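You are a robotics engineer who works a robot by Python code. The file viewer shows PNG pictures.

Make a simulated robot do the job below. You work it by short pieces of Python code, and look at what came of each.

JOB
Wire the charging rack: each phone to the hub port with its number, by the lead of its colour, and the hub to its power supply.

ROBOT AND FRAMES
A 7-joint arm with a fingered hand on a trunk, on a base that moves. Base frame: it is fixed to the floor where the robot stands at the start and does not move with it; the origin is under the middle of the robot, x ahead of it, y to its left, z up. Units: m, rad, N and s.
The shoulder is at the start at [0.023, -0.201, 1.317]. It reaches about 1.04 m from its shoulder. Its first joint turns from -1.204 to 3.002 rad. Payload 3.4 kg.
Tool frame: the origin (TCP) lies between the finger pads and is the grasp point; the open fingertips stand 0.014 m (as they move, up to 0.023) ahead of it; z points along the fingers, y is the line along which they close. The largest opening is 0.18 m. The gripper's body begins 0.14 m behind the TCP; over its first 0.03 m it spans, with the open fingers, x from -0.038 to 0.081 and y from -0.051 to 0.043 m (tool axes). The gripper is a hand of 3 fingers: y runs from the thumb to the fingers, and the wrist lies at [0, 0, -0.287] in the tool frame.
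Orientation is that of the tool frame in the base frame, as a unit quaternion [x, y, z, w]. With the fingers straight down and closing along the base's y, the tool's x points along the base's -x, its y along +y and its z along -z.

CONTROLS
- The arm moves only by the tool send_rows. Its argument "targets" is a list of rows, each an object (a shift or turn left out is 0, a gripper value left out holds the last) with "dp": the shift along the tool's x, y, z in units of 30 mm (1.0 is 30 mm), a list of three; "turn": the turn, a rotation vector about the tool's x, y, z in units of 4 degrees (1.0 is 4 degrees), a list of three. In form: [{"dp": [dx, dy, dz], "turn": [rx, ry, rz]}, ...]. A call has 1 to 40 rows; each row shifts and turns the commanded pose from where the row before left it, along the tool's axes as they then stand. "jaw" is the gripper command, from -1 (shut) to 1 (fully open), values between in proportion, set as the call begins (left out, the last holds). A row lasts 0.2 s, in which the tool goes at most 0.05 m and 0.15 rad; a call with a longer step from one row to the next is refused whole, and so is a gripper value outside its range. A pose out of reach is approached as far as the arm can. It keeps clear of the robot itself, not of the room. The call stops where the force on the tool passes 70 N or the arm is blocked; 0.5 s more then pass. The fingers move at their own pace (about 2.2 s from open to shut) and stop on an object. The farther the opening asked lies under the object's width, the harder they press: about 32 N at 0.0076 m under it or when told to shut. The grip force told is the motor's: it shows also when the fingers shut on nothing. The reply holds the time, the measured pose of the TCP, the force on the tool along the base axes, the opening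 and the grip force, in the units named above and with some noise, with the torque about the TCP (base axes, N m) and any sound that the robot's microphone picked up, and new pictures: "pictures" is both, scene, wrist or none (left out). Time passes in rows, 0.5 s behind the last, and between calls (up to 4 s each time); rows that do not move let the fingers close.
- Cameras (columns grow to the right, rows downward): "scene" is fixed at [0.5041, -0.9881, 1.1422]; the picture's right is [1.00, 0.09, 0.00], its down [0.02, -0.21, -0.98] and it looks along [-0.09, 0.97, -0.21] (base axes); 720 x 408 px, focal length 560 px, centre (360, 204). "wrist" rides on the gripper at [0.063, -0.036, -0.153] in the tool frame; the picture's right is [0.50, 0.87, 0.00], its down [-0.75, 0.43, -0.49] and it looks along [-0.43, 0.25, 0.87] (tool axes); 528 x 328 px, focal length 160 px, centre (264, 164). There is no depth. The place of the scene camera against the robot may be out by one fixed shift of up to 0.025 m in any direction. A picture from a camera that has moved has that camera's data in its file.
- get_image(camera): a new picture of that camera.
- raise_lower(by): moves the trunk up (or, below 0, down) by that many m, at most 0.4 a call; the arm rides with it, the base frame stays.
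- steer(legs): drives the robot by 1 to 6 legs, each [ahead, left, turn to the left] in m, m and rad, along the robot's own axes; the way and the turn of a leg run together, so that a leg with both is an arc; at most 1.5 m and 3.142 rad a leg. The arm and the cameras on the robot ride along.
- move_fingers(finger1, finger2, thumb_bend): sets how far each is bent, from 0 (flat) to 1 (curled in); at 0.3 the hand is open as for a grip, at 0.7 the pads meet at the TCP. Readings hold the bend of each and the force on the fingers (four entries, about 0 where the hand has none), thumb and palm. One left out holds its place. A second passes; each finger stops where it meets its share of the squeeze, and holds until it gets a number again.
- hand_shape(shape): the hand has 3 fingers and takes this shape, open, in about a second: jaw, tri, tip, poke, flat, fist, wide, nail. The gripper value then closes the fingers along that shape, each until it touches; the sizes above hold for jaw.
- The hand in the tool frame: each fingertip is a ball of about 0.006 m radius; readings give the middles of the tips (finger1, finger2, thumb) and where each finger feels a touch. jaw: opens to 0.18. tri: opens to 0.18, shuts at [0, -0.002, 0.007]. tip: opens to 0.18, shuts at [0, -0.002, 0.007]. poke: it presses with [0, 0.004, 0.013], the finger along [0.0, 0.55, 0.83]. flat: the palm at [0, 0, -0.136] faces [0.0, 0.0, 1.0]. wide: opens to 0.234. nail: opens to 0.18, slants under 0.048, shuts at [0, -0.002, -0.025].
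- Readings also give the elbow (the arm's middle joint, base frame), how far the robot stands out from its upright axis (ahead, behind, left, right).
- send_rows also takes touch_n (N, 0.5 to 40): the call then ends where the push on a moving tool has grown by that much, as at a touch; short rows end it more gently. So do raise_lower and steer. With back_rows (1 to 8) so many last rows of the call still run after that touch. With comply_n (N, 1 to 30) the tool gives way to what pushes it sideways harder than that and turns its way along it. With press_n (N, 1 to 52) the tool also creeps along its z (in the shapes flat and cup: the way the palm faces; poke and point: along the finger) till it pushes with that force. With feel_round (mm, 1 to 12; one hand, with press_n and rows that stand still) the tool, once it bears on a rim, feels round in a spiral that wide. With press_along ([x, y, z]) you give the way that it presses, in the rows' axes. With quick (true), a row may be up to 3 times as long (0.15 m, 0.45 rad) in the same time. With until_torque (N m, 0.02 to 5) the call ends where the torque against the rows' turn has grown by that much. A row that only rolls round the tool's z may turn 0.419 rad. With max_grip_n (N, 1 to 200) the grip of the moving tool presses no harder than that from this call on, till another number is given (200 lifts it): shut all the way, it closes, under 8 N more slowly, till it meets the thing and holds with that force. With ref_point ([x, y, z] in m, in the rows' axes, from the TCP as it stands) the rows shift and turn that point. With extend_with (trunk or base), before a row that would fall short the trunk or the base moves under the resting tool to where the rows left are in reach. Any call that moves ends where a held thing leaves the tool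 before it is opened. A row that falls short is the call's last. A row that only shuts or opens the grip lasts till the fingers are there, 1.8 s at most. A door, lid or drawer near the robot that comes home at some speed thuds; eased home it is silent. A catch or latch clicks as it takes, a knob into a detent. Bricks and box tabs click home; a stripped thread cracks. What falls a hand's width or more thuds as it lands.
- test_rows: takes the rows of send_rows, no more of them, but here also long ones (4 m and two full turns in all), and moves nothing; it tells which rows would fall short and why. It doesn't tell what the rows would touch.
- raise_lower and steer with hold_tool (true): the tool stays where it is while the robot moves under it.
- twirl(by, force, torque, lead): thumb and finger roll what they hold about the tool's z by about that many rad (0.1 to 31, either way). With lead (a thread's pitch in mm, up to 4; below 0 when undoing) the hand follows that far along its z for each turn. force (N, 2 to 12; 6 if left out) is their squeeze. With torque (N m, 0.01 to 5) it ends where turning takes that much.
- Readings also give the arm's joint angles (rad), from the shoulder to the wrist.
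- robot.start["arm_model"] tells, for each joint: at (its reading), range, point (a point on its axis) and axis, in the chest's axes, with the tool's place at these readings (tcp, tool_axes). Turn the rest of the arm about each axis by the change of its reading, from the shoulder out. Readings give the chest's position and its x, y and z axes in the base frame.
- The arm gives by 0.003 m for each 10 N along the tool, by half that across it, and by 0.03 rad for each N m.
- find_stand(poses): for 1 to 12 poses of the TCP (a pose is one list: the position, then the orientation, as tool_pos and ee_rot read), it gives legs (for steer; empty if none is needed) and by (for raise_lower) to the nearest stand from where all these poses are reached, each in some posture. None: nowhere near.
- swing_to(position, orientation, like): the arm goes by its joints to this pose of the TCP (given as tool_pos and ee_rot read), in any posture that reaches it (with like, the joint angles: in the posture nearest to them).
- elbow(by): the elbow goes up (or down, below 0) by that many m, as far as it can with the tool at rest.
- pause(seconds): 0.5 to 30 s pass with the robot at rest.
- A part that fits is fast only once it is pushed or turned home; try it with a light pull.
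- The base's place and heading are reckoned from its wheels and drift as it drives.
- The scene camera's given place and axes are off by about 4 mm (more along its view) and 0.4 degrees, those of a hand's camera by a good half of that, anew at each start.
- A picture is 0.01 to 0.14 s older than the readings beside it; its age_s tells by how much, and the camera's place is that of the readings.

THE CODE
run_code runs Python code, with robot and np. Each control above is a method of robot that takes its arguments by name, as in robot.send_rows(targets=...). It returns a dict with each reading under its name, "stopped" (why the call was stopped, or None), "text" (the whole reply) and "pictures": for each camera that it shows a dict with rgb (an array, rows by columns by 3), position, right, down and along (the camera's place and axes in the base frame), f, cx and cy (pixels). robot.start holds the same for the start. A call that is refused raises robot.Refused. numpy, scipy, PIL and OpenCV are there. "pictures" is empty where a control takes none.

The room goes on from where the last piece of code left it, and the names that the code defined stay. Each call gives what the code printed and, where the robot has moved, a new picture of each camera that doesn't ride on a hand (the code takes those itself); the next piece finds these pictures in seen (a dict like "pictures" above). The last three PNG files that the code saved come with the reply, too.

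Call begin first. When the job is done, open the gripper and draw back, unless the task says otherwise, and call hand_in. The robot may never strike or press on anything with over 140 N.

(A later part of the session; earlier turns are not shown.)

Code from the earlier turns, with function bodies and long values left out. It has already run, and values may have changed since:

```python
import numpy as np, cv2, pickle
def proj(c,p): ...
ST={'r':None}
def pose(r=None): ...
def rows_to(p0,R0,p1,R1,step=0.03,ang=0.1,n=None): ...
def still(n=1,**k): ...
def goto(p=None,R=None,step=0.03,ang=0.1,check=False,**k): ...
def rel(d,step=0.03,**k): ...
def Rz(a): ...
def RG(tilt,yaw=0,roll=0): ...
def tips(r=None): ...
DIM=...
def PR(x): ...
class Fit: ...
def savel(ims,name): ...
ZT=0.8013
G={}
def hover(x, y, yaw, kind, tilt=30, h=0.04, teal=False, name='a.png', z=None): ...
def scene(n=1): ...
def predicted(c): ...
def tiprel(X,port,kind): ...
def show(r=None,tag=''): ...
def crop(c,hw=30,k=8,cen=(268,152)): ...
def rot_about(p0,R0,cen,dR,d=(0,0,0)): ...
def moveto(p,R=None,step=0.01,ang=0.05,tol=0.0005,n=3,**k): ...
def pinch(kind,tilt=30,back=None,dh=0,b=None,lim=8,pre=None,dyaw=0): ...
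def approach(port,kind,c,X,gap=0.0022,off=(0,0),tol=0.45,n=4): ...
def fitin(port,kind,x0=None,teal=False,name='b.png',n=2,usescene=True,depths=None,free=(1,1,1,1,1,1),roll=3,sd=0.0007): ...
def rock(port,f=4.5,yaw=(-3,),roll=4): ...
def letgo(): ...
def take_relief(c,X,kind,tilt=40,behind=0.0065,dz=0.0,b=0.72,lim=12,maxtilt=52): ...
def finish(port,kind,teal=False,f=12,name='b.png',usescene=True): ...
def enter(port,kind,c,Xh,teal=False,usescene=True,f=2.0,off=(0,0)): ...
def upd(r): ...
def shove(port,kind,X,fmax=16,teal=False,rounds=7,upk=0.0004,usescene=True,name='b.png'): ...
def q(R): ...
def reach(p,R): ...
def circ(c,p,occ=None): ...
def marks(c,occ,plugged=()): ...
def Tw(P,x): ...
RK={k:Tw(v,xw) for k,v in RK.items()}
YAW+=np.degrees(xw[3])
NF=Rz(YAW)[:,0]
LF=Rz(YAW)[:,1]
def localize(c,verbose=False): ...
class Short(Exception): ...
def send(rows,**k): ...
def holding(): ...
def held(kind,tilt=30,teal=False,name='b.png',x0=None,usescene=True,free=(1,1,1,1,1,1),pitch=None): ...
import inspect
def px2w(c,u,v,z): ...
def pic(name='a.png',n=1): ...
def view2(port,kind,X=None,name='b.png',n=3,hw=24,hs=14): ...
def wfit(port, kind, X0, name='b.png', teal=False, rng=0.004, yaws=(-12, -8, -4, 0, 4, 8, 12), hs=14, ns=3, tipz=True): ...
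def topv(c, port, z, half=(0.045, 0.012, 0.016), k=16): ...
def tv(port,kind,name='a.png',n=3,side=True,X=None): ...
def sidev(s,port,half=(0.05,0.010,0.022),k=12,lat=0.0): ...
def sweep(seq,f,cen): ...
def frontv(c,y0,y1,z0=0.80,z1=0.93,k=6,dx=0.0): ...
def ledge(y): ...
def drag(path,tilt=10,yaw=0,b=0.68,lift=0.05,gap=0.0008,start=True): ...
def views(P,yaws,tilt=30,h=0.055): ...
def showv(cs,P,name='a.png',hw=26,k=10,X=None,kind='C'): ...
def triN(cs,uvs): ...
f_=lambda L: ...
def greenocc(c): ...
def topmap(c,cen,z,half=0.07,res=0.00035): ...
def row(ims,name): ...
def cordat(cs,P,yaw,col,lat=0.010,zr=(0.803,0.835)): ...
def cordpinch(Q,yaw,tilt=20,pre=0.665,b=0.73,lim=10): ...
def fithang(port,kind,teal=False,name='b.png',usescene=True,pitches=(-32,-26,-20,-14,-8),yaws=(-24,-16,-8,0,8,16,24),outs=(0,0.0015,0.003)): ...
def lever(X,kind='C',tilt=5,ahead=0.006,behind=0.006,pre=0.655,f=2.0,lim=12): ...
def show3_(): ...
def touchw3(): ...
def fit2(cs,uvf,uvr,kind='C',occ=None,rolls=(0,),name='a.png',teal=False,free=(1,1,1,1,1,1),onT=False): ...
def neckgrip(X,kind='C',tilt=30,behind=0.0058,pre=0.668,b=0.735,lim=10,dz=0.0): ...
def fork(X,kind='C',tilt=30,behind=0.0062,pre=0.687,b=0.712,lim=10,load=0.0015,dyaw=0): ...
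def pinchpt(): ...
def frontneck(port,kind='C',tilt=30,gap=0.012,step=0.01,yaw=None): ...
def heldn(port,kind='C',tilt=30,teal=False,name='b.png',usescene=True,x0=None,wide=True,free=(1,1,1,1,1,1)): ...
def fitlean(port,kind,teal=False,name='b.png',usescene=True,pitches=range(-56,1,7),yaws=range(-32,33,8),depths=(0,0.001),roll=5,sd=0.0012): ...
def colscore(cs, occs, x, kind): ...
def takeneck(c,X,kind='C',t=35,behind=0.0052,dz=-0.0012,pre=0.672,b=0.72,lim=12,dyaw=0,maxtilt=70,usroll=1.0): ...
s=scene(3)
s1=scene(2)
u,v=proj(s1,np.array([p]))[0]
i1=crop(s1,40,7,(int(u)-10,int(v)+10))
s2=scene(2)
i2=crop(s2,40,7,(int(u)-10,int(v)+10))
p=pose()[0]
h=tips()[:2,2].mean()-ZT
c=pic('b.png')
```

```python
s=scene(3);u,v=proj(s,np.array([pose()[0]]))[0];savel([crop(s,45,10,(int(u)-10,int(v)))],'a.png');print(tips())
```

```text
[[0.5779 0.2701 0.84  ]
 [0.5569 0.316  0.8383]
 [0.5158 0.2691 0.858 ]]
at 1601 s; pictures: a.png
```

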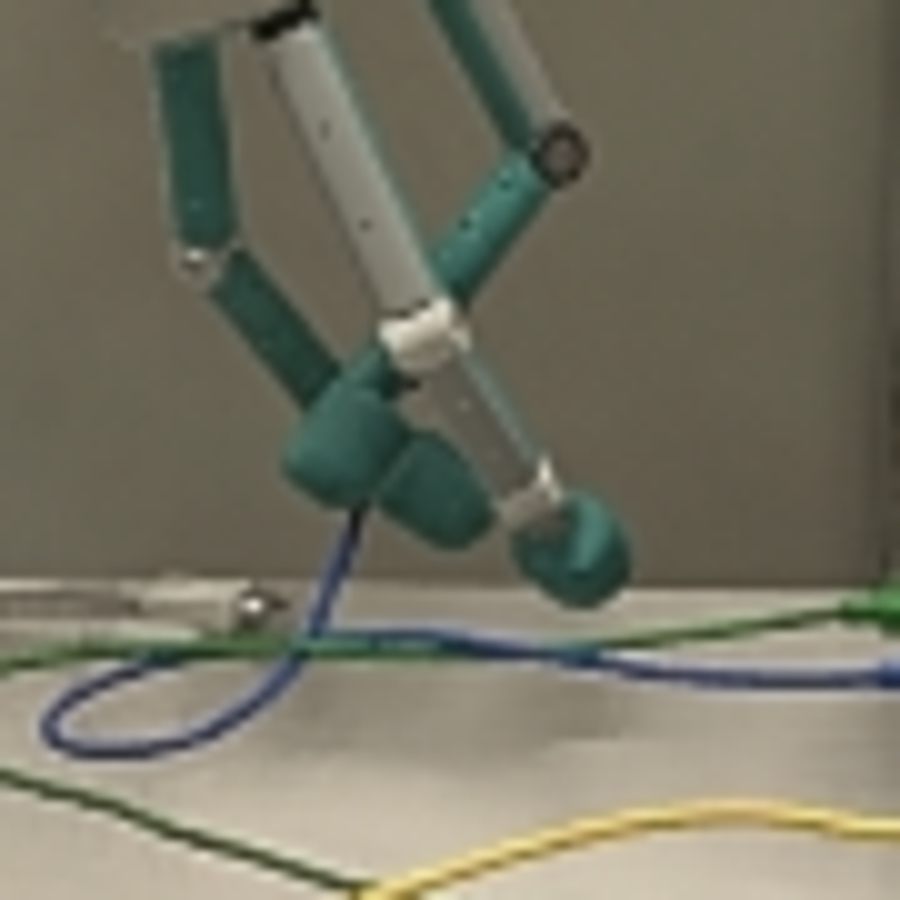

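```python
p,R=pose();goto(p+[0.012,-0.006,-0.022],RG(5,25),step=0.005,ang=0.05);show(wait());c=pic('a.png')
fing(0.5);still(1);show(wait());rel([0,0,0.02],step=0.005);still(1);c=pic('b.png')
```

```text
F [-0.11, -0.24, -0.11] ff [0.0, 0.0] tips [ 24.9  13.9   7.2 -25.6  14.4   8.8] mid 573.8 284.0 h20.2 tch [nan nan nan nan nan nan]  
 F [0.26, 0.65, -0.04] ff [0.0, 0.0] tips [ 44.   26.5   7.2 -44.7  26.4   7.2] mid 562.6 278.8 h19.9 tch [nan nan nan nan nan nan]
at 1609 s; pictures: scene, a.png, b.png
```

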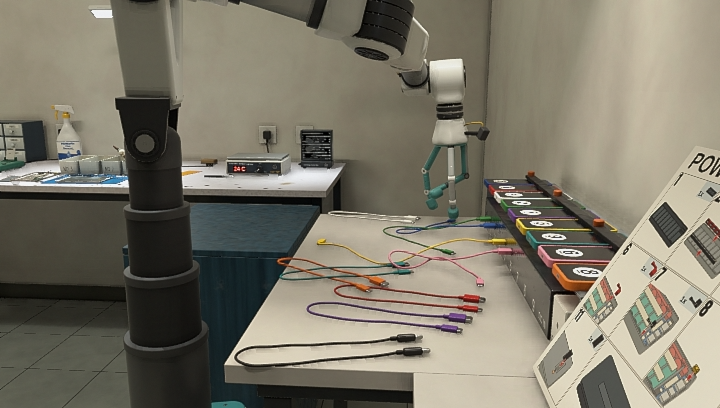

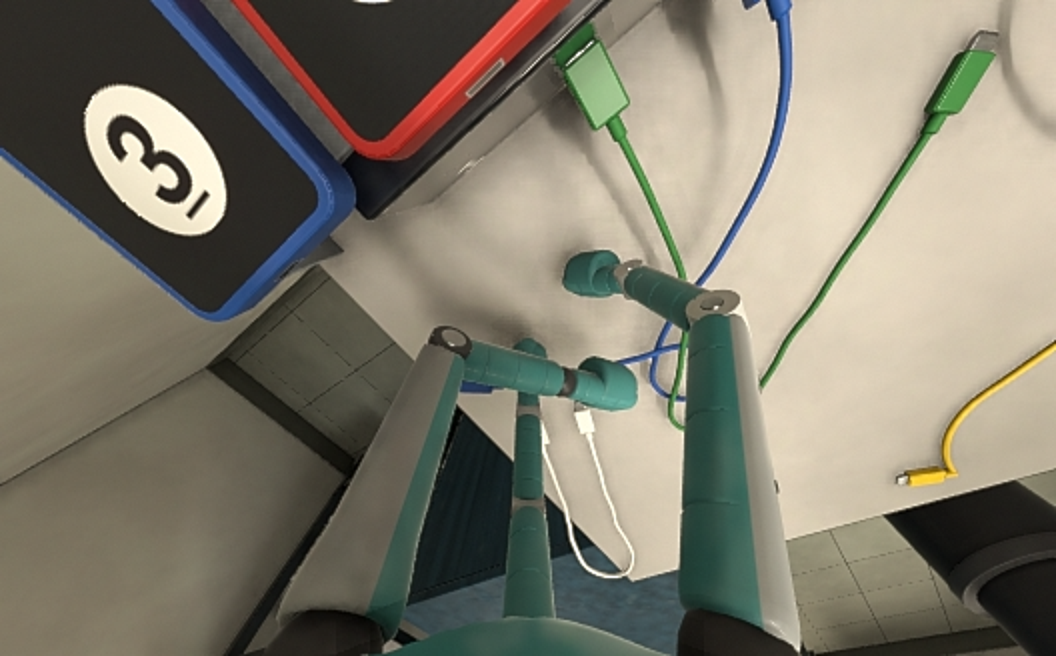

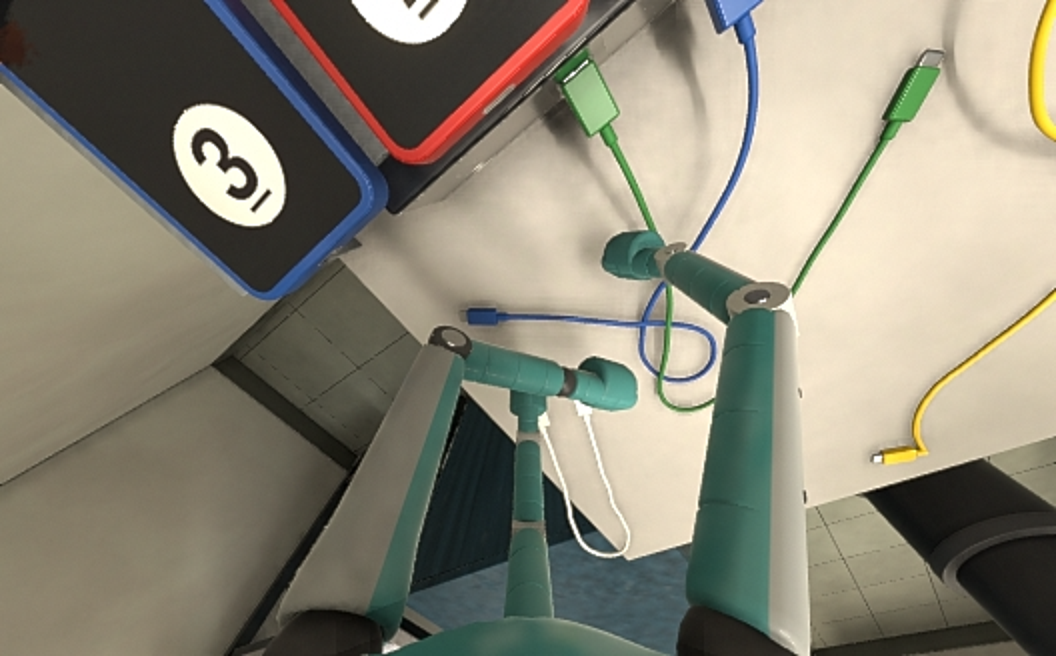

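```python
P=px2w(c,483/2,316/2,ZT+0.004);Q=px2w(c,520/2,317/2,ZT+0.003);yw=np.degrees(np.arctan2(*(P-Q)[1::-1]));print(P,yw)
rel([0,0,0.02]);fing(0.6);still(2)
X=hover(P[0],P[1],yw,'C')
fork(X,behind=0.0008,b=0.72,lim=9)
rel([0,0,0.004],step=0.001);show(wait(),'up');rel([0,0,0.016],step=0.003);show(wait(),'up')
c=look(2);savel([crop(G['c0'],28,9),crop(G['c1'],28,9),crop(c,28,9)],'b.png')
```

```text
[0.5854 0.333  0.8053] 54.309892960865994
plug [ 0.5907  0.3418  0.8042 57.752   0.      0.    ] rms 0.43 mid [0.5853 0.3333 0.8042] joints [1.276, 0.234, -1.829, 1.543, 0.841, -0.878, -2.229]
table F [-0.01, -0.23, 1.49] ff [0.7, 0.8] tips [ 10.    5.6   6.9 -10.4   4.8   7.9] mid 578.9 321.1 h6.8 tch [-3.  2. -9.  3. -0. -7.]  
load F [0.95, 0.44, 4.08] ff [2.5, 1.5] tips [  8.5   6.5   6.2 -10.6   4.8   7.2] mid 578.3 320.0 h7.7 tch [-1.  1. -8.  4.  1. -8.]  
closed F [0.3, 0.14, 0.49] ff [3.6, 3.1] tips [ 5.   1.1  4.8 -6.6  1.9  5.7] mid 578.4 322.3 h9.3 tch [ 0.  4. -8.  4.  0. -6.]  
up F [0.01, -0.35, 0.28] ff [3.5, 3.1] tips [ 5.   1.1  4.8 -6.6  1.9  5.7] mid 579.6 322.3 h12.9 tch [-2.  4. -7.  3.  1. -5.]  
up F [-0.41, 0.19, -0.19] ff [3.4, 3.1] tips [ 3.6  1.7  5.2 -6.6  1.9  5.7] mid 578.5 322.1 h28.6 tch [ 0.  2. -6.  4.  1. -5.]
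at 1630 s; pictures: scene, a.png, b.png
```

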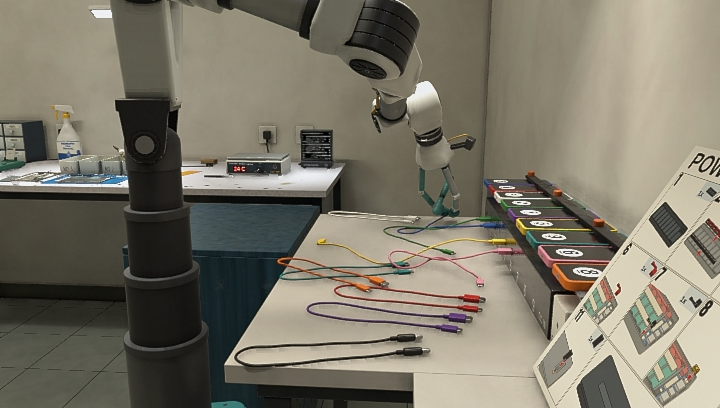

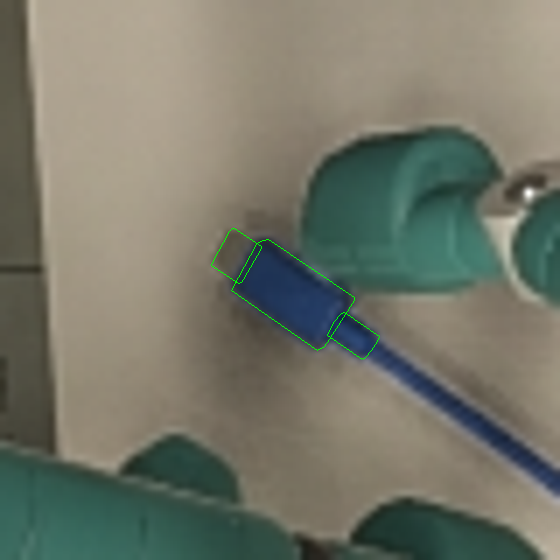

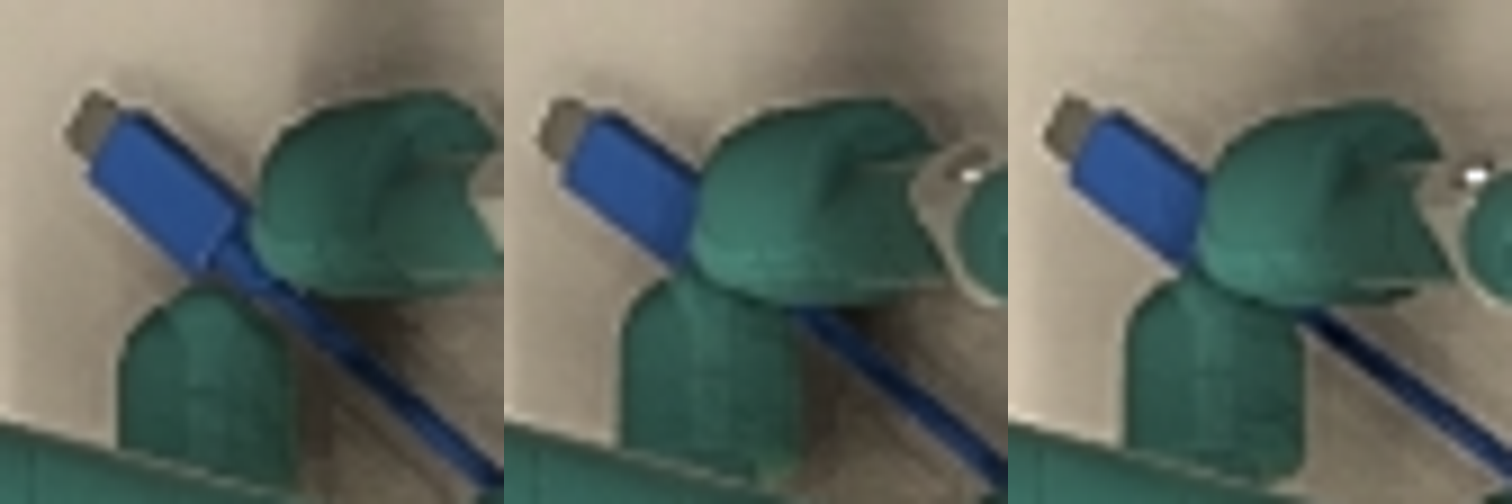

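```python
def pinchpt():
    t=np.array(ST['r']['fingertips'])[:2].mean(0);return t
G['low']=0.0055
def frontneck(port,kind='C',tilt=30,gap=0.012,step=0.01,yaw=None):
    R=RG(tilt,YAW if yaw is None else yaw);T=RK[port]-NF*(gap+DIM[kind]['l']+DIM[kind]['L']+0.005)+[0,0,G['low']]
    goto(T-R@pinchpt(),R,step=step,ang=0.04);show(wait(),'front')
src=inspect.getsource(heldn).replace("-[0,0,0.001]","-[0,0,G['low']]").replace("q[2]/0.0012","q[2]/0.002");exec(src);HELDN_SRC=src
goto(pose()[0]+[0.005,-0.01,0.04],RG(30,40),step=0.008,ang=0.04);show(wait());holding()
goto(np.array([0.60,0.315,0.91]),RG(30,15),step=0.008,ang=0.04);show(wait());holding()
frontneck('blue',gap=0.009)
c=tv('blue','C','m.png')
c,X=heldn('blue')
```

```text
F [0.43, -0.09, -0.33] ff [3.6, 2.9] tips [ 3.6  1.7  5.2 -6.6  1.9  5.7] mid 583.6 313.0 h68.8 tch [ 0.  3. -7.  4.  0. -4.]  
 F [-0.24, -0.06, 0.0] ff [3.3, 3.0] tips [ 3.6  1.7  5.2 -6.6  1.9  5.7] mid 600.9 316.2 h102.1 tch [ 2.  2. -7.  3. -1. -5.]  
front F [-0.47, -0.14, -0.15] ff [3.3, 3.1] tips [ 3.6  1.7  5.2 -6.6  1.9  5.7] mid 618.3 324.3 h104.1 tch [ 2.  2. -7.  2. -2. -5.]  
heldn tip [-7.2  1.8  0.8] [ 1.6 -1.2  2.8] rms 0.34 pinch [-27.2   0.3   0.3]
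at 1638 s; pictures: scene, m.png, b.png
```

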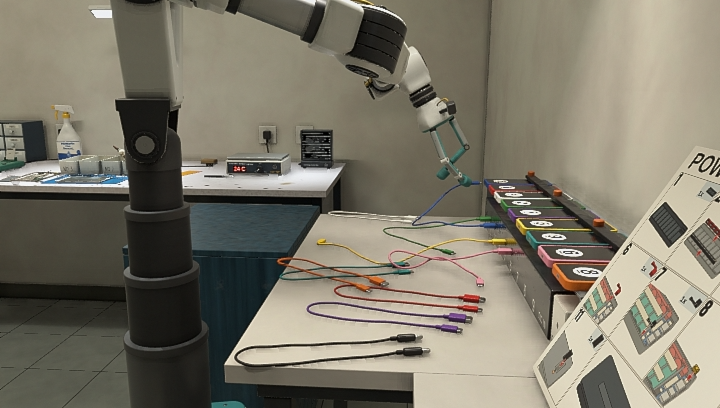

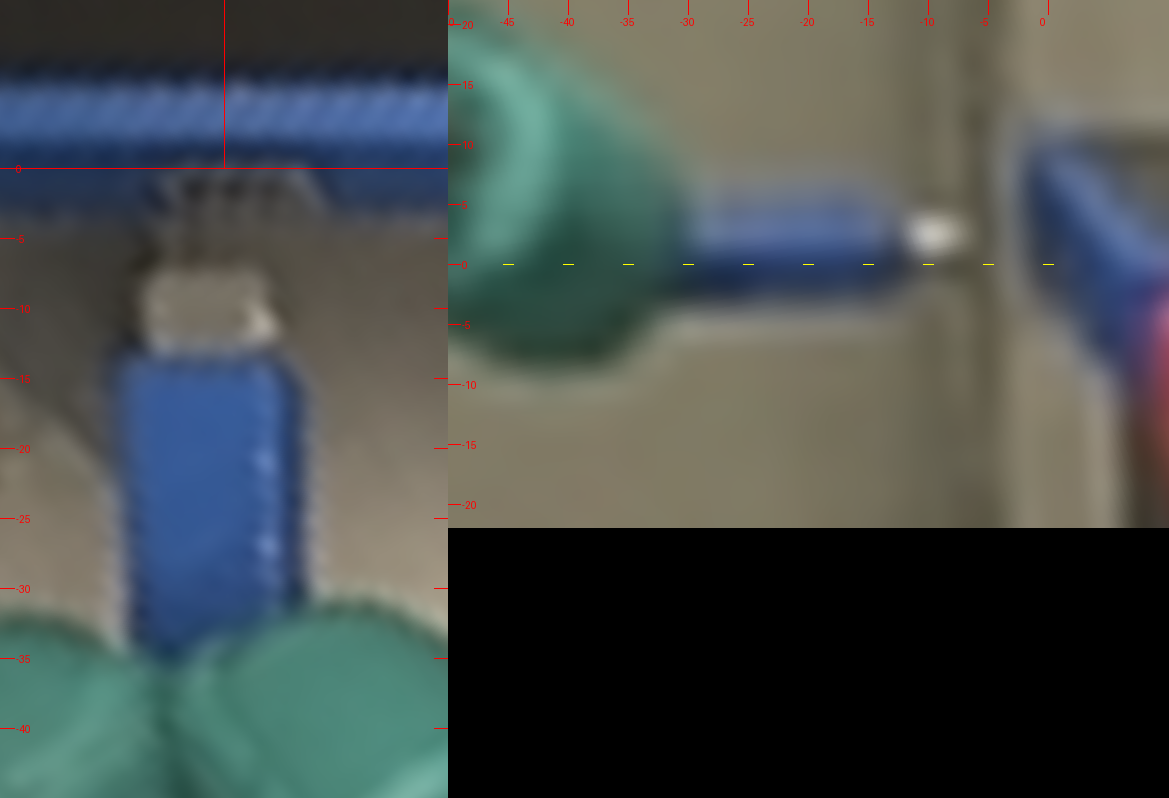

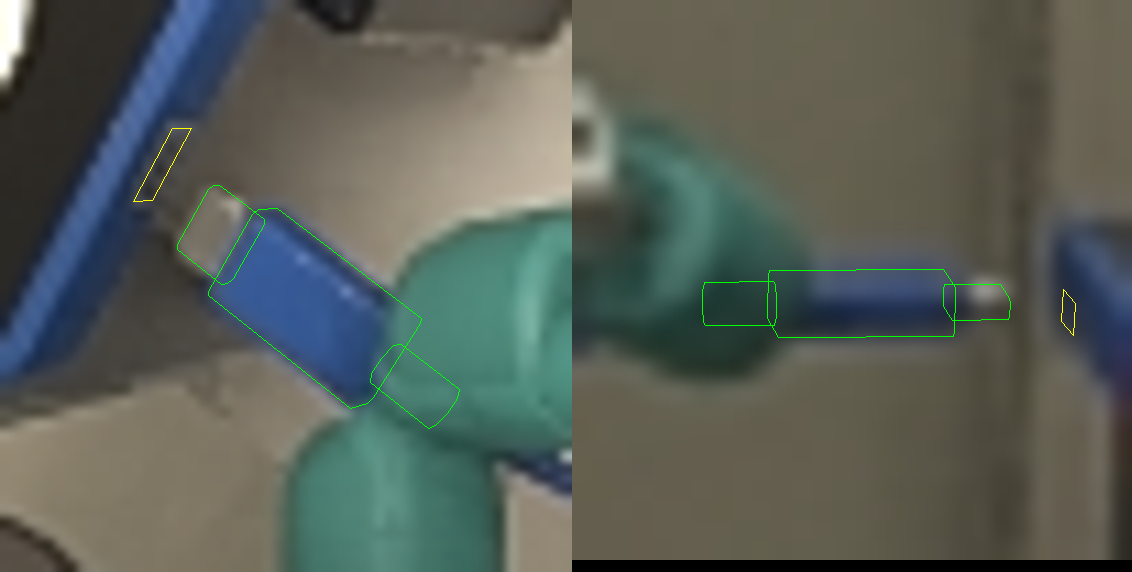

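```python
def alignto(c,X,port,gap,kind,pitch=2.0,gr=0.7,off=(0,0)):
    Xd=np.array([0,0,0,YAW,pitch,X[5]*(1-gr)]);dR=PR(Xd)@PR(X).T;tip=X[:3]+PR(X)[:,0]*DIM[kind]['l'];tgt=RK[port]-NF*gap+LF*off[0]+np.array([0,0,off[1]])
    send(rows_to(c['p'],c['R'],tgt+dR@(c['p']-tip),dR@c['R'],step=0.004,ang=0.03));G['rel']=(c['R'].T@(X[:3]-c['p']),c['R'].T@PR(X));wait()
alignto(c,X,'blue',0.0045,'C')
c=localize(look(2));c,X=heldn('blue',x0=predicted(c),name='a.png')
c,X=approach('blue','C',c,X,gap=0.0028,tol=0.5)
rel(NF*0.006,step=0.0005,touch_n=1.3);show(wait(),'touch')
c,X=fitin('blue','C',None,depths=[0,.001,.002])
c_=tv('blue','C','m.png')
```

```text
heldn tip [-3.9 -0.3  0.4] [1.1 2.2 0.9] rms 0.42 pinch [-26.7   0.6   0. ]
appr [-2.4  0.2 -0.1]
touch F [-1.05, -0.31, -0.1] ff [3.0, 3.1] tips [ 3.8  1.5  5.4 -6.9  2.7  7.4] mid 625.4 322.8 h103.3 tch [ 2.  2. -6.  1. -2. -5.]  
fit [ 0.4 -0.3 -0.2] rms 0.38 tip [-1.1  0.7  0.3]
at 1644 s; pictures: scene, a.png, b.png, m.png
```

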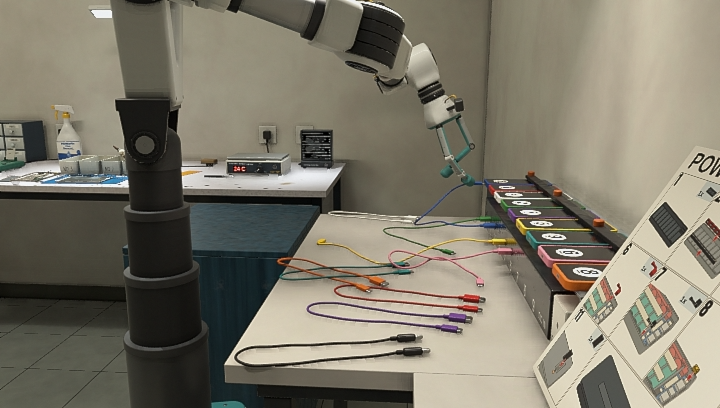

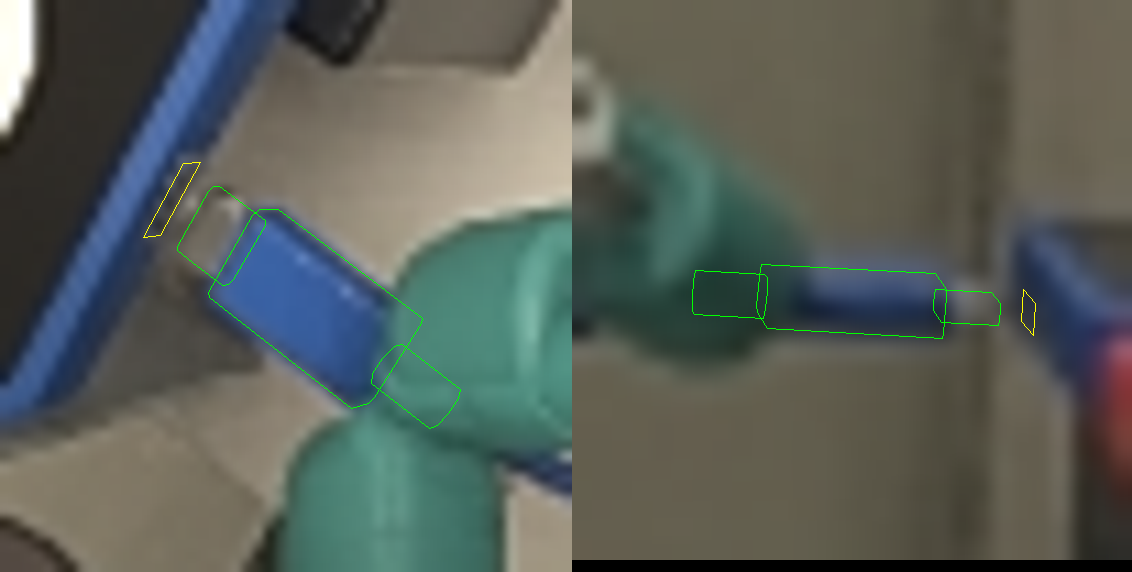

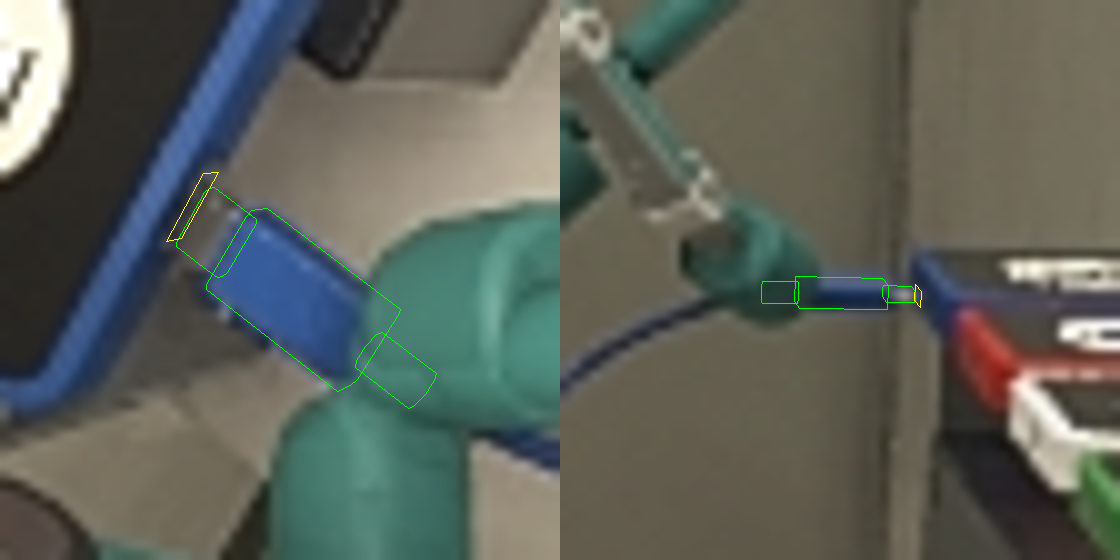

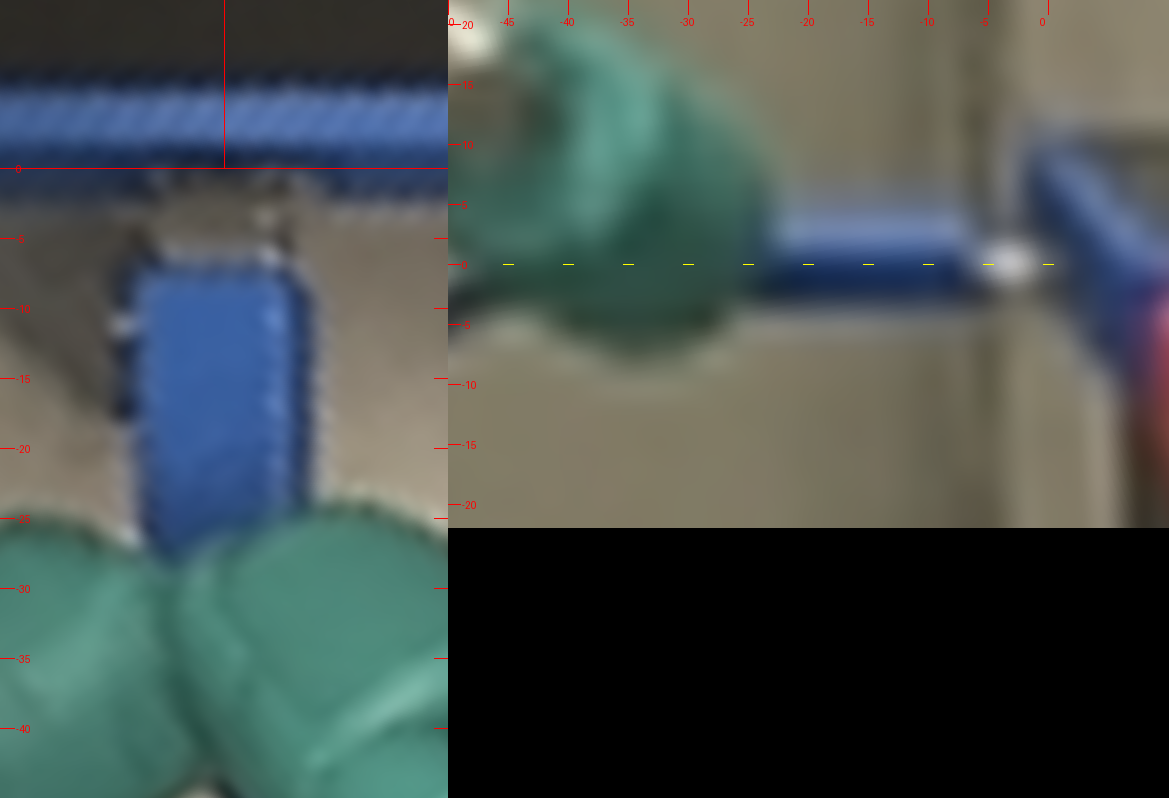

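```python
def edges(c,port,kind='C',col=None,back=(0.003,0.012)):
    # body front (mm from the face) and left edge of the top face, from the rectified top view
    D=DIM[kind];col=col or G['col'];a=np.arange(0.002,-0.04,-0.0001);b=np.arange(0.014,-0.014,-0.0001);A,B=np.meshgrid(a,b,indexing='ij')
    P=RK[port]+A[...,None]*NF+B[...,None]*LF+[0,0,D['H']/2];uv=proj(c,P.reshape(-1,3)).reshape(A.shape+(2,)).astype(np.float32)
    im=cv2.remap(c['rgb'].astype(np.float32),uv[...,0],uv[...,1],cv2.INTER_CUBIC);return a,b,im
rel(-NF*0.0028,step=0.0014);wait();c=localize(look(2));X=predicted(c);print(tiprel(X,'blue','C'))
c,X=approach('blue','C',c,X,gap=0.002,tol=0.35,off=(-0.0004,-0.0002))
rel(NF*0.006,step=0.0005,touch_n=1.3);show(wait(),'touch')
c,X=fitin('blue','C',None,depths=[0,.001,.002])
c_=tv('blue','C','m.png')
```

```text
[-3.1853 -0.449   0.134 ]
appr [-2.1  0.1  0.1]
appr [-2.1 -0.   0.1]
appr [-2.  -0.1  0.1]
   >> heard: thud
!! stopped in row 7: the held thing left the tool; the commanded pose is now the measured one
touch F [0.02, 0.12, 0.18] ff [0.1, 0.0] tips [ 2.6  0.   3.9 -4.9  2.   6.6] mid 625.9 321.0 h103.5 tch [nan nan nan nan nan nan]  
fit [ 5.8 26.8  0.3] rms 0.25 tip [ 0.9  0.1 -0.4]
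at 1649 s; pictures: scene, b.png, m.png
```

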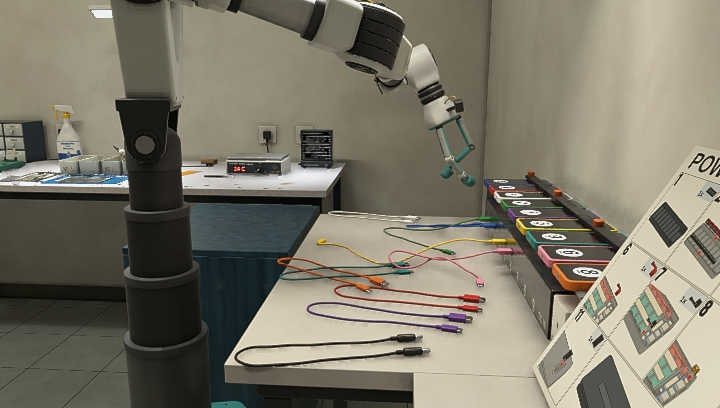

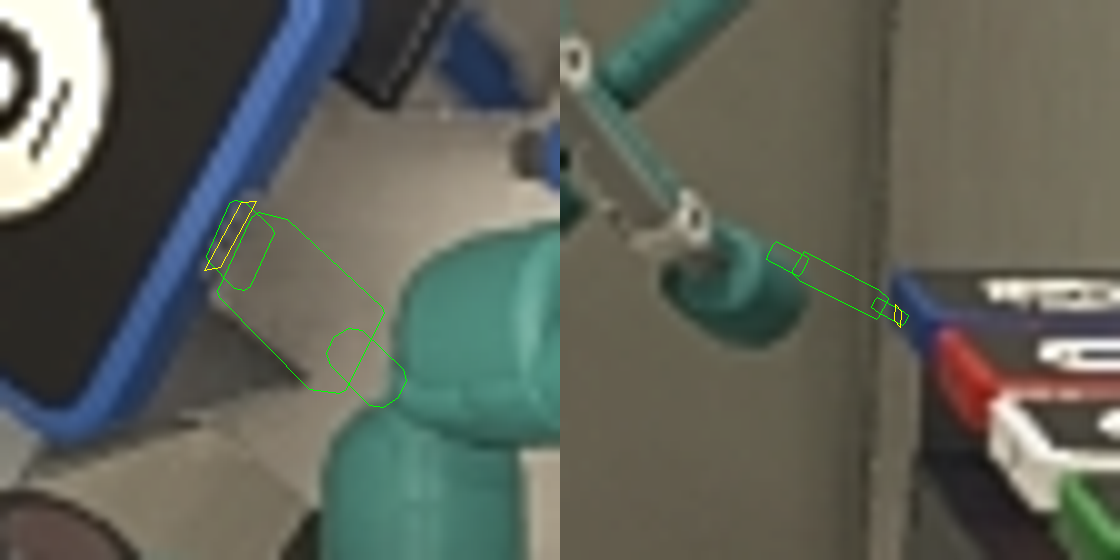

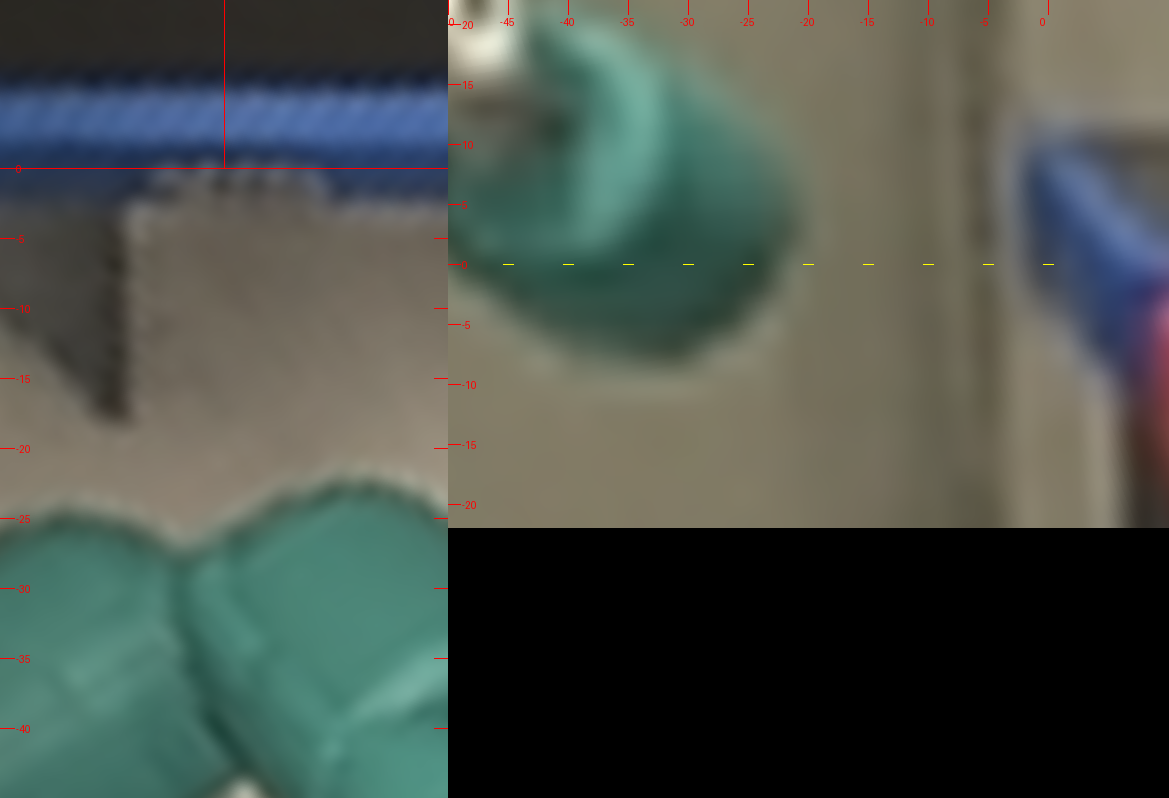

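```python
fing(0.6);rel([-0.03,-0.02,0.0],step=0.01);still(1)
P=np.array([0.61,0.27,0.807]);cs=views(P,(20,-30),h=0.06)
row([topmap(c,P-[0.03,0,0],0.806,half=0.11,res=0.00035) for c in cs],'a.png')
```

```text
at 1657 s; pictures: scene, a.png
```

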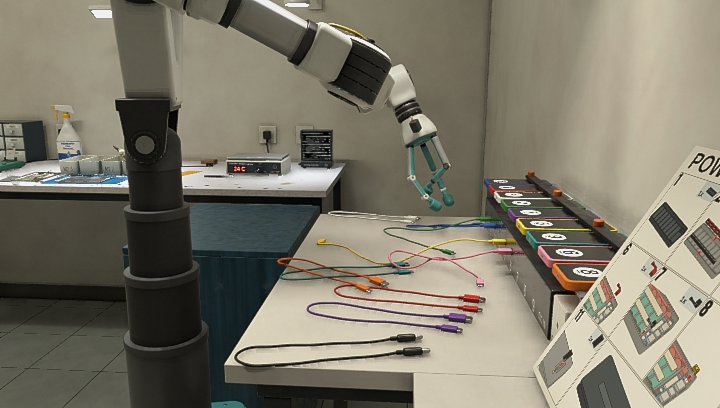

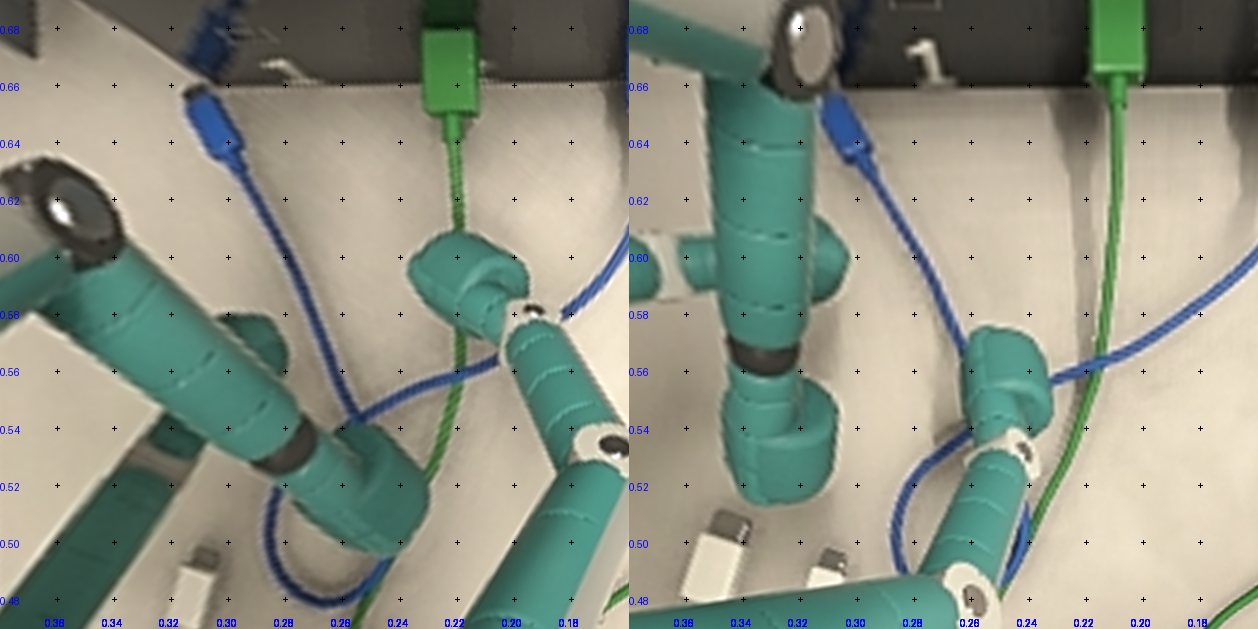

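```python
Q=cordat(cs,[0.588,0.275],24,'blue',lat=0.008,zr=(0.802,0.83));print(Q)
Q[2]=max(Q[2],ZT+0.0085)
cordpinch(Q-[0,0,0.0015],24,tilt=25,pre=0.68,b=0.725,lim=10)
rel([0,0,0.008],step=0.004)
p,R=pose();goto(p+[-0.025,-0.008,0],R,step=0.006)
p,R=pose();goto(p+[-0.022,0.008,0],RG(25,58),step=0.005,ang=0.04);show(wait());c=pic('a.png')
fing(0.66);rel([0,0,0.035],step=0.008);fing(0.6);still(1);c=pic('b.png')
```

```text
[0.5891 0.2726 0.81  ]
!! stopped in row 1: the held thing left the tool; the commanded pose is now the measured one
cord F [0.09, -0.27, -0.45] ff [0.0, 0.1] tips [ 5.5  2.6  4.6 -7.2  0.3  4.9] mid 589.1 273.1 h9.2 tch [nan nan nan nan nan nan]  
 F [-0.42, 0.24, -0.04] ff [0.0, 0.0] tips [ 5.1  3.9  4.7 -7.2  0.3  4.9] mid 541.5 273.7 h17.1 tch [nan nan nan nan nan nan]
at 1678 s; pictures: scene, a.png, b.png
```

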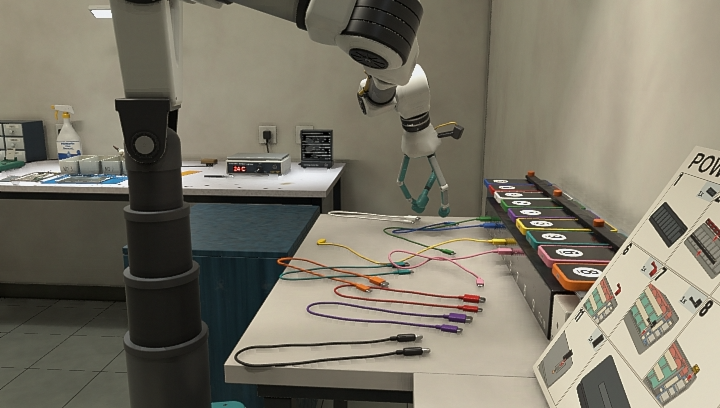

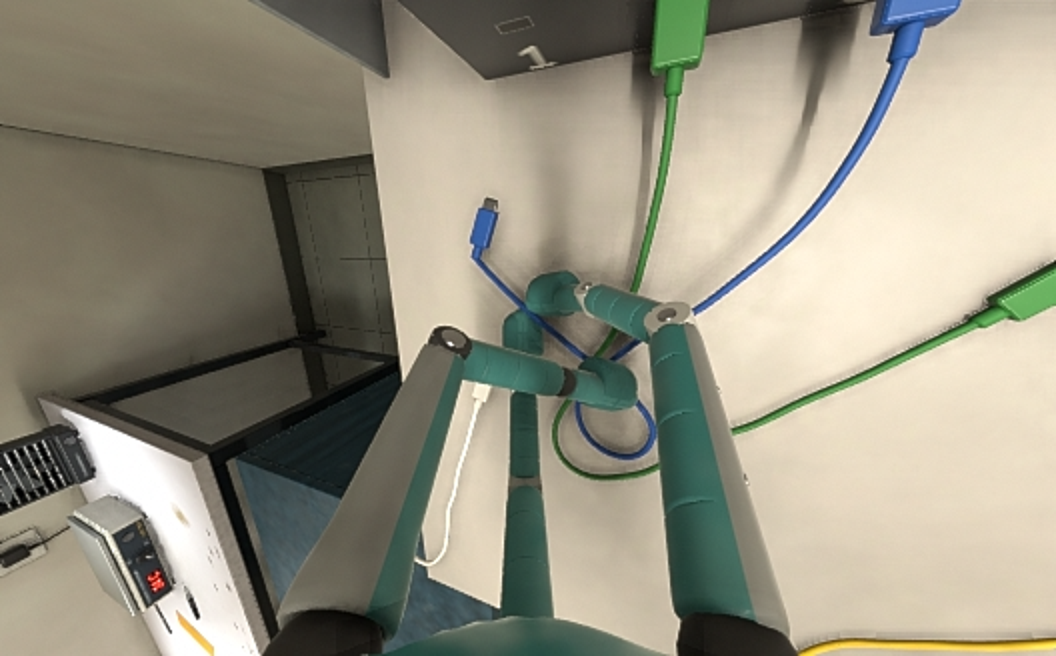

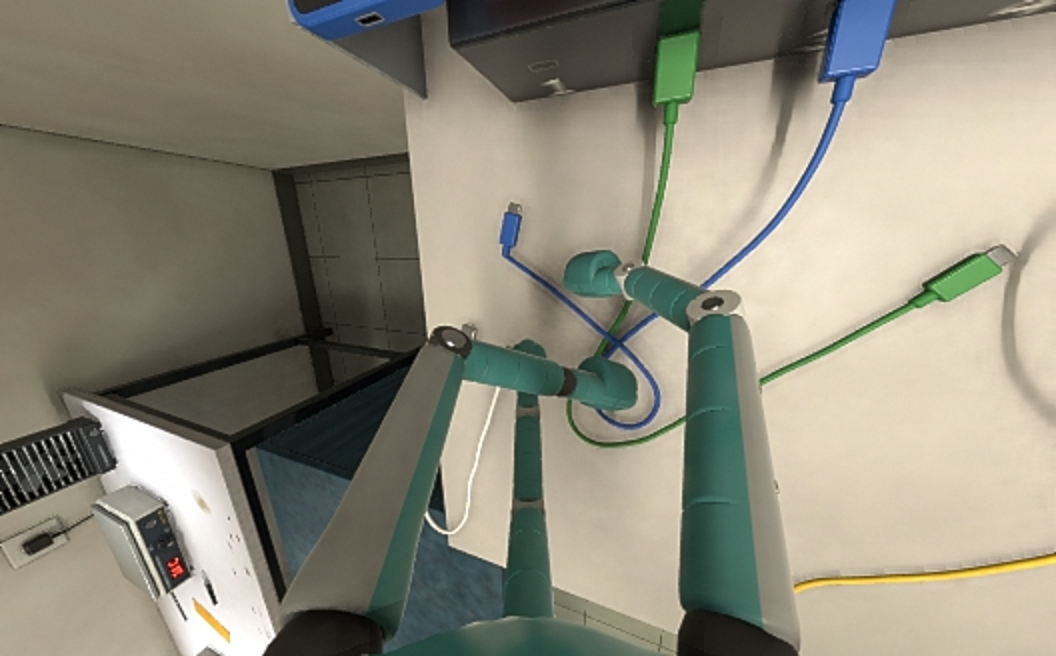

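```python
def relay(X,yaw,neck=None,kind='C',lim=6,lift=0.008):
    # nail pinch on the body, turn it about its neck (or move the neck to `neck`), put it down again
    pinch(kind,lim=lim,back=0.011);holding();rel([0,0,lift],step=0.004)
    N=X[:3]-PR(X)[:,0]*(DIM[kind]['L']+0.008);p,R=pose();p1,R1=rot_about(p,R,N,Rz(yaw-X[3]))
    if neck is not None: p1=p1+np.r_[np.array(neck)-N[:2],0]
    goto(p1,R1,step=0.006,ang=0.06);rel([0,0,-lift+0.003],step=0.003);rel([0,0,-0.006],step=0.0015,touch_n=1.2);fing(0.64);rel([0,0,0.03],step=0.008);fing(0.6);still(1)
    N2=N[:2] if neck is None else np.array(neck);return N2+0.018*np.array([np.cos(np.radians(yaw)),np.sin(np.radians(yaw))])
def plugpx(c,uvf,uvr,k=2):
    P=px2w(c,uvf[0]/k,uvf[1]/k,ZT+0.004);Q=px2w(c,uvr[0]/k,uvr[1]/k,ZT+0.003);yw=np.degrees(np.arctan2(*(P-Q)[1::-1]));print(P.round(4),round(yw,1));return P,yw
P,yw=plugpx(c,(511,229),(506,256))
X=hover(P[0],P[1],yw,'C')
m=relay(X,58,neck=(0.558,0.312))
X=hover(m[0],m[1],58,'C');c=pic('b.png')
```

```text
[0.5844 0.3061 0.8053] -13.8
plug [  0.5933   0.306    0.8042 -13.56     0.       0.    ] rms 0.43 mid [0.5835 0.3083 0.8042] joints [1.122, -0.066, -1.669, 1.274, 0.649, -1.567, -1.203]
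err [ 1.8 -0.4  0.5]
pre F [-0.14, -0.44, 0.05] ff [0.0, 0.0] tips [ 14.1   8.1   7.3 -14.6   8.8   7.1] mid 580.9 308.5 h10.2 tch [nan nan nan nan nan nan]  
closed F [0.06, -0.1, 0.75] ff [4.0, 3.9] tips [ 8.8  4.5  7.9 -8.2  4.2  8.2] mid 584.3 307.1 h11.2 tch [ 2.  3. -8.  1. -2. -7.]  
plug [ 0.5755  0.3361  0.8042 61.0075  0.      0.    ] rms 0.38 mid [0.5706 0.3273 0.8042] joints [1.306, 0.262, -1.876, 1.602, 0.84, -0.843, -2.234]
at 1702 s; pictures: scene, a.png, b.png
```

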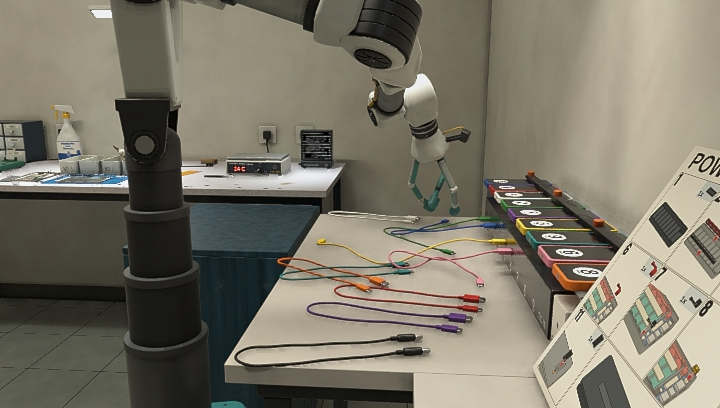

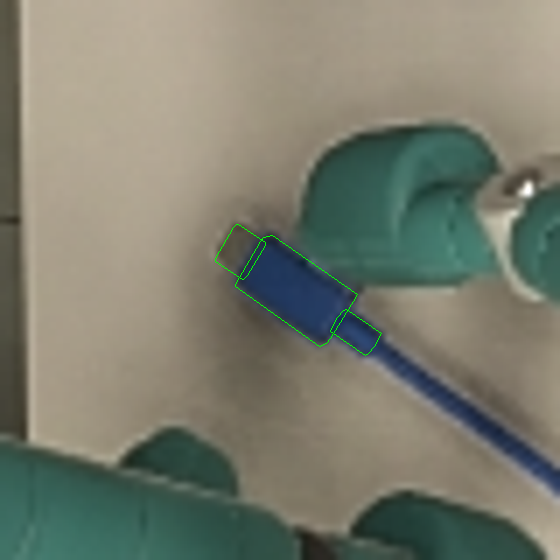

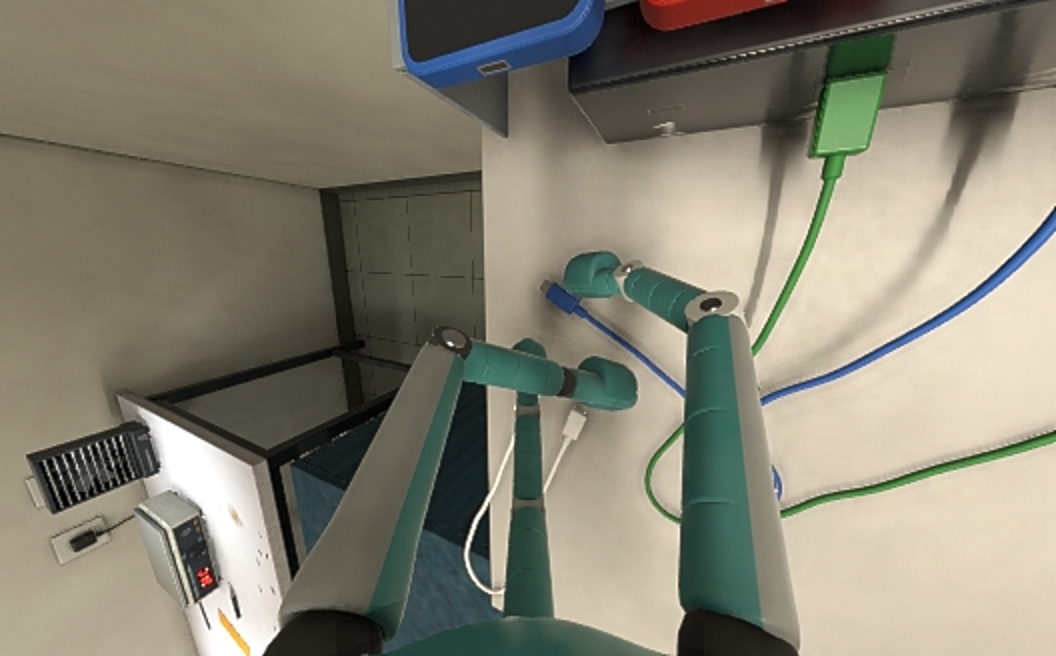

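```python
def thumb(tb):
    for i in range(6):
        fing(0.6,tb)
        if abs(ST['r']['bend'][2]-tb)<0.02: break
def keepdown(f=2.5,n=4,step=0.0009):
    for i in range(n):
        r=wait()
        if r['mean force'][2]>=f: break
        rel([0,0,-step*min(2,max(1,(f-r['mean force'][2])/1.2))],step=0.002)
def fork2(X,kind='C',tilt=43,behind=0.001,pre=0.687,bs=(0.697,0.706,0.72),lim=10,f=2.5,dyaw=0):
    R=RG(tilt,X[3]+dyaw);pin=np.array([0,0.0025,0.0065]);T=X[:3]-PR(X)[:,0]*(DIM[kind]['L']+behind);T[2]=ZT+0.021
    p1=T-R@pin
    goto(p1+[0,0,0.012],R,step=0.012,ang=0.07,max_grip_n=lim);fing(pre);still(2)
    c=moveto(p1,R,step=0.004,tol=0.0005,n=3);G['pre']=c
    rel([0,0,-0.014],step=0.0008,touch_n=1.3);keepdown(f);show(tag='table');G['c0']=look(1)
    for b in bs[:-1]:
        fing(b);keepdown(f);show(tag='b%.3f'%b)
    fing(bs[-1]);show(wait(),'closed');G['c1']=look(1)
rel([0,0,0.02]);thumb(0.35)
fork2(X)
rel([0,0,0.005],step=0.001);show(wait(),'up');rel([0,0,0.012],step=0.003);show(wait(),'up')
c=look(2);savel([crop(G['c0'],28,9),crop(G['c1'],28,9),crop(c,28,9)],'b.png')
```

```text
table F [-0.44, 0.15, 2.86] ff [1.2, 2.2] tips [10.4  5.3  6.4 -9.8  5.4  8.1] mid 564.9 316.7 h6.2 tch [-1.  4. -9.  5.  1. -6.]  
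b0.697 F [0.13, 1.06, 3.02] ff [2.8, 2.8] tips [ 7.1  4.7  6.3 -6.6  4.4  6.5] mid 565.6 317.0 h4.7 tch [-1.  2. -6.  2.  0. -7.]  
b0.706 F [0.99, 1.38, 3.24] ff [2.9, 2.7] tips [ 7.4  4.9  5.5 -5.9  5.   5.5] mid 566.0 315.6 h4.8 tch [-3.  4. -4.  3.  0. -4.]  
closed F [-0.12, 0.12, -0.15] ff [5.7, 5.7] tips [ 5.6  1.6  5.3 -5.2  1.2  4.9] mid 565.0 318.3 h7.0 tch [ 0.  4. -4.  4.  3. -5.]  
up F [0.13, 0.11, 0.09] ff [5.9, 5.7] tips [ 5.6  1.6  5.3 -5.2  1.2  4.9] mid 565.8 318.6 h10.6 tch [-1.  4. -5.  4.  2. -5.]  
up F [-0.31, 0.28, 0.06] ff [5.6, 5.8] tips [ 5.6  1.6  5.3 -5.2  1.2  4.9] mid 564.9 318.5 h24.3 tch [-1.  5. -5.  3.  2. -4.]
at 1730 s; pictures: scene, b.png
```

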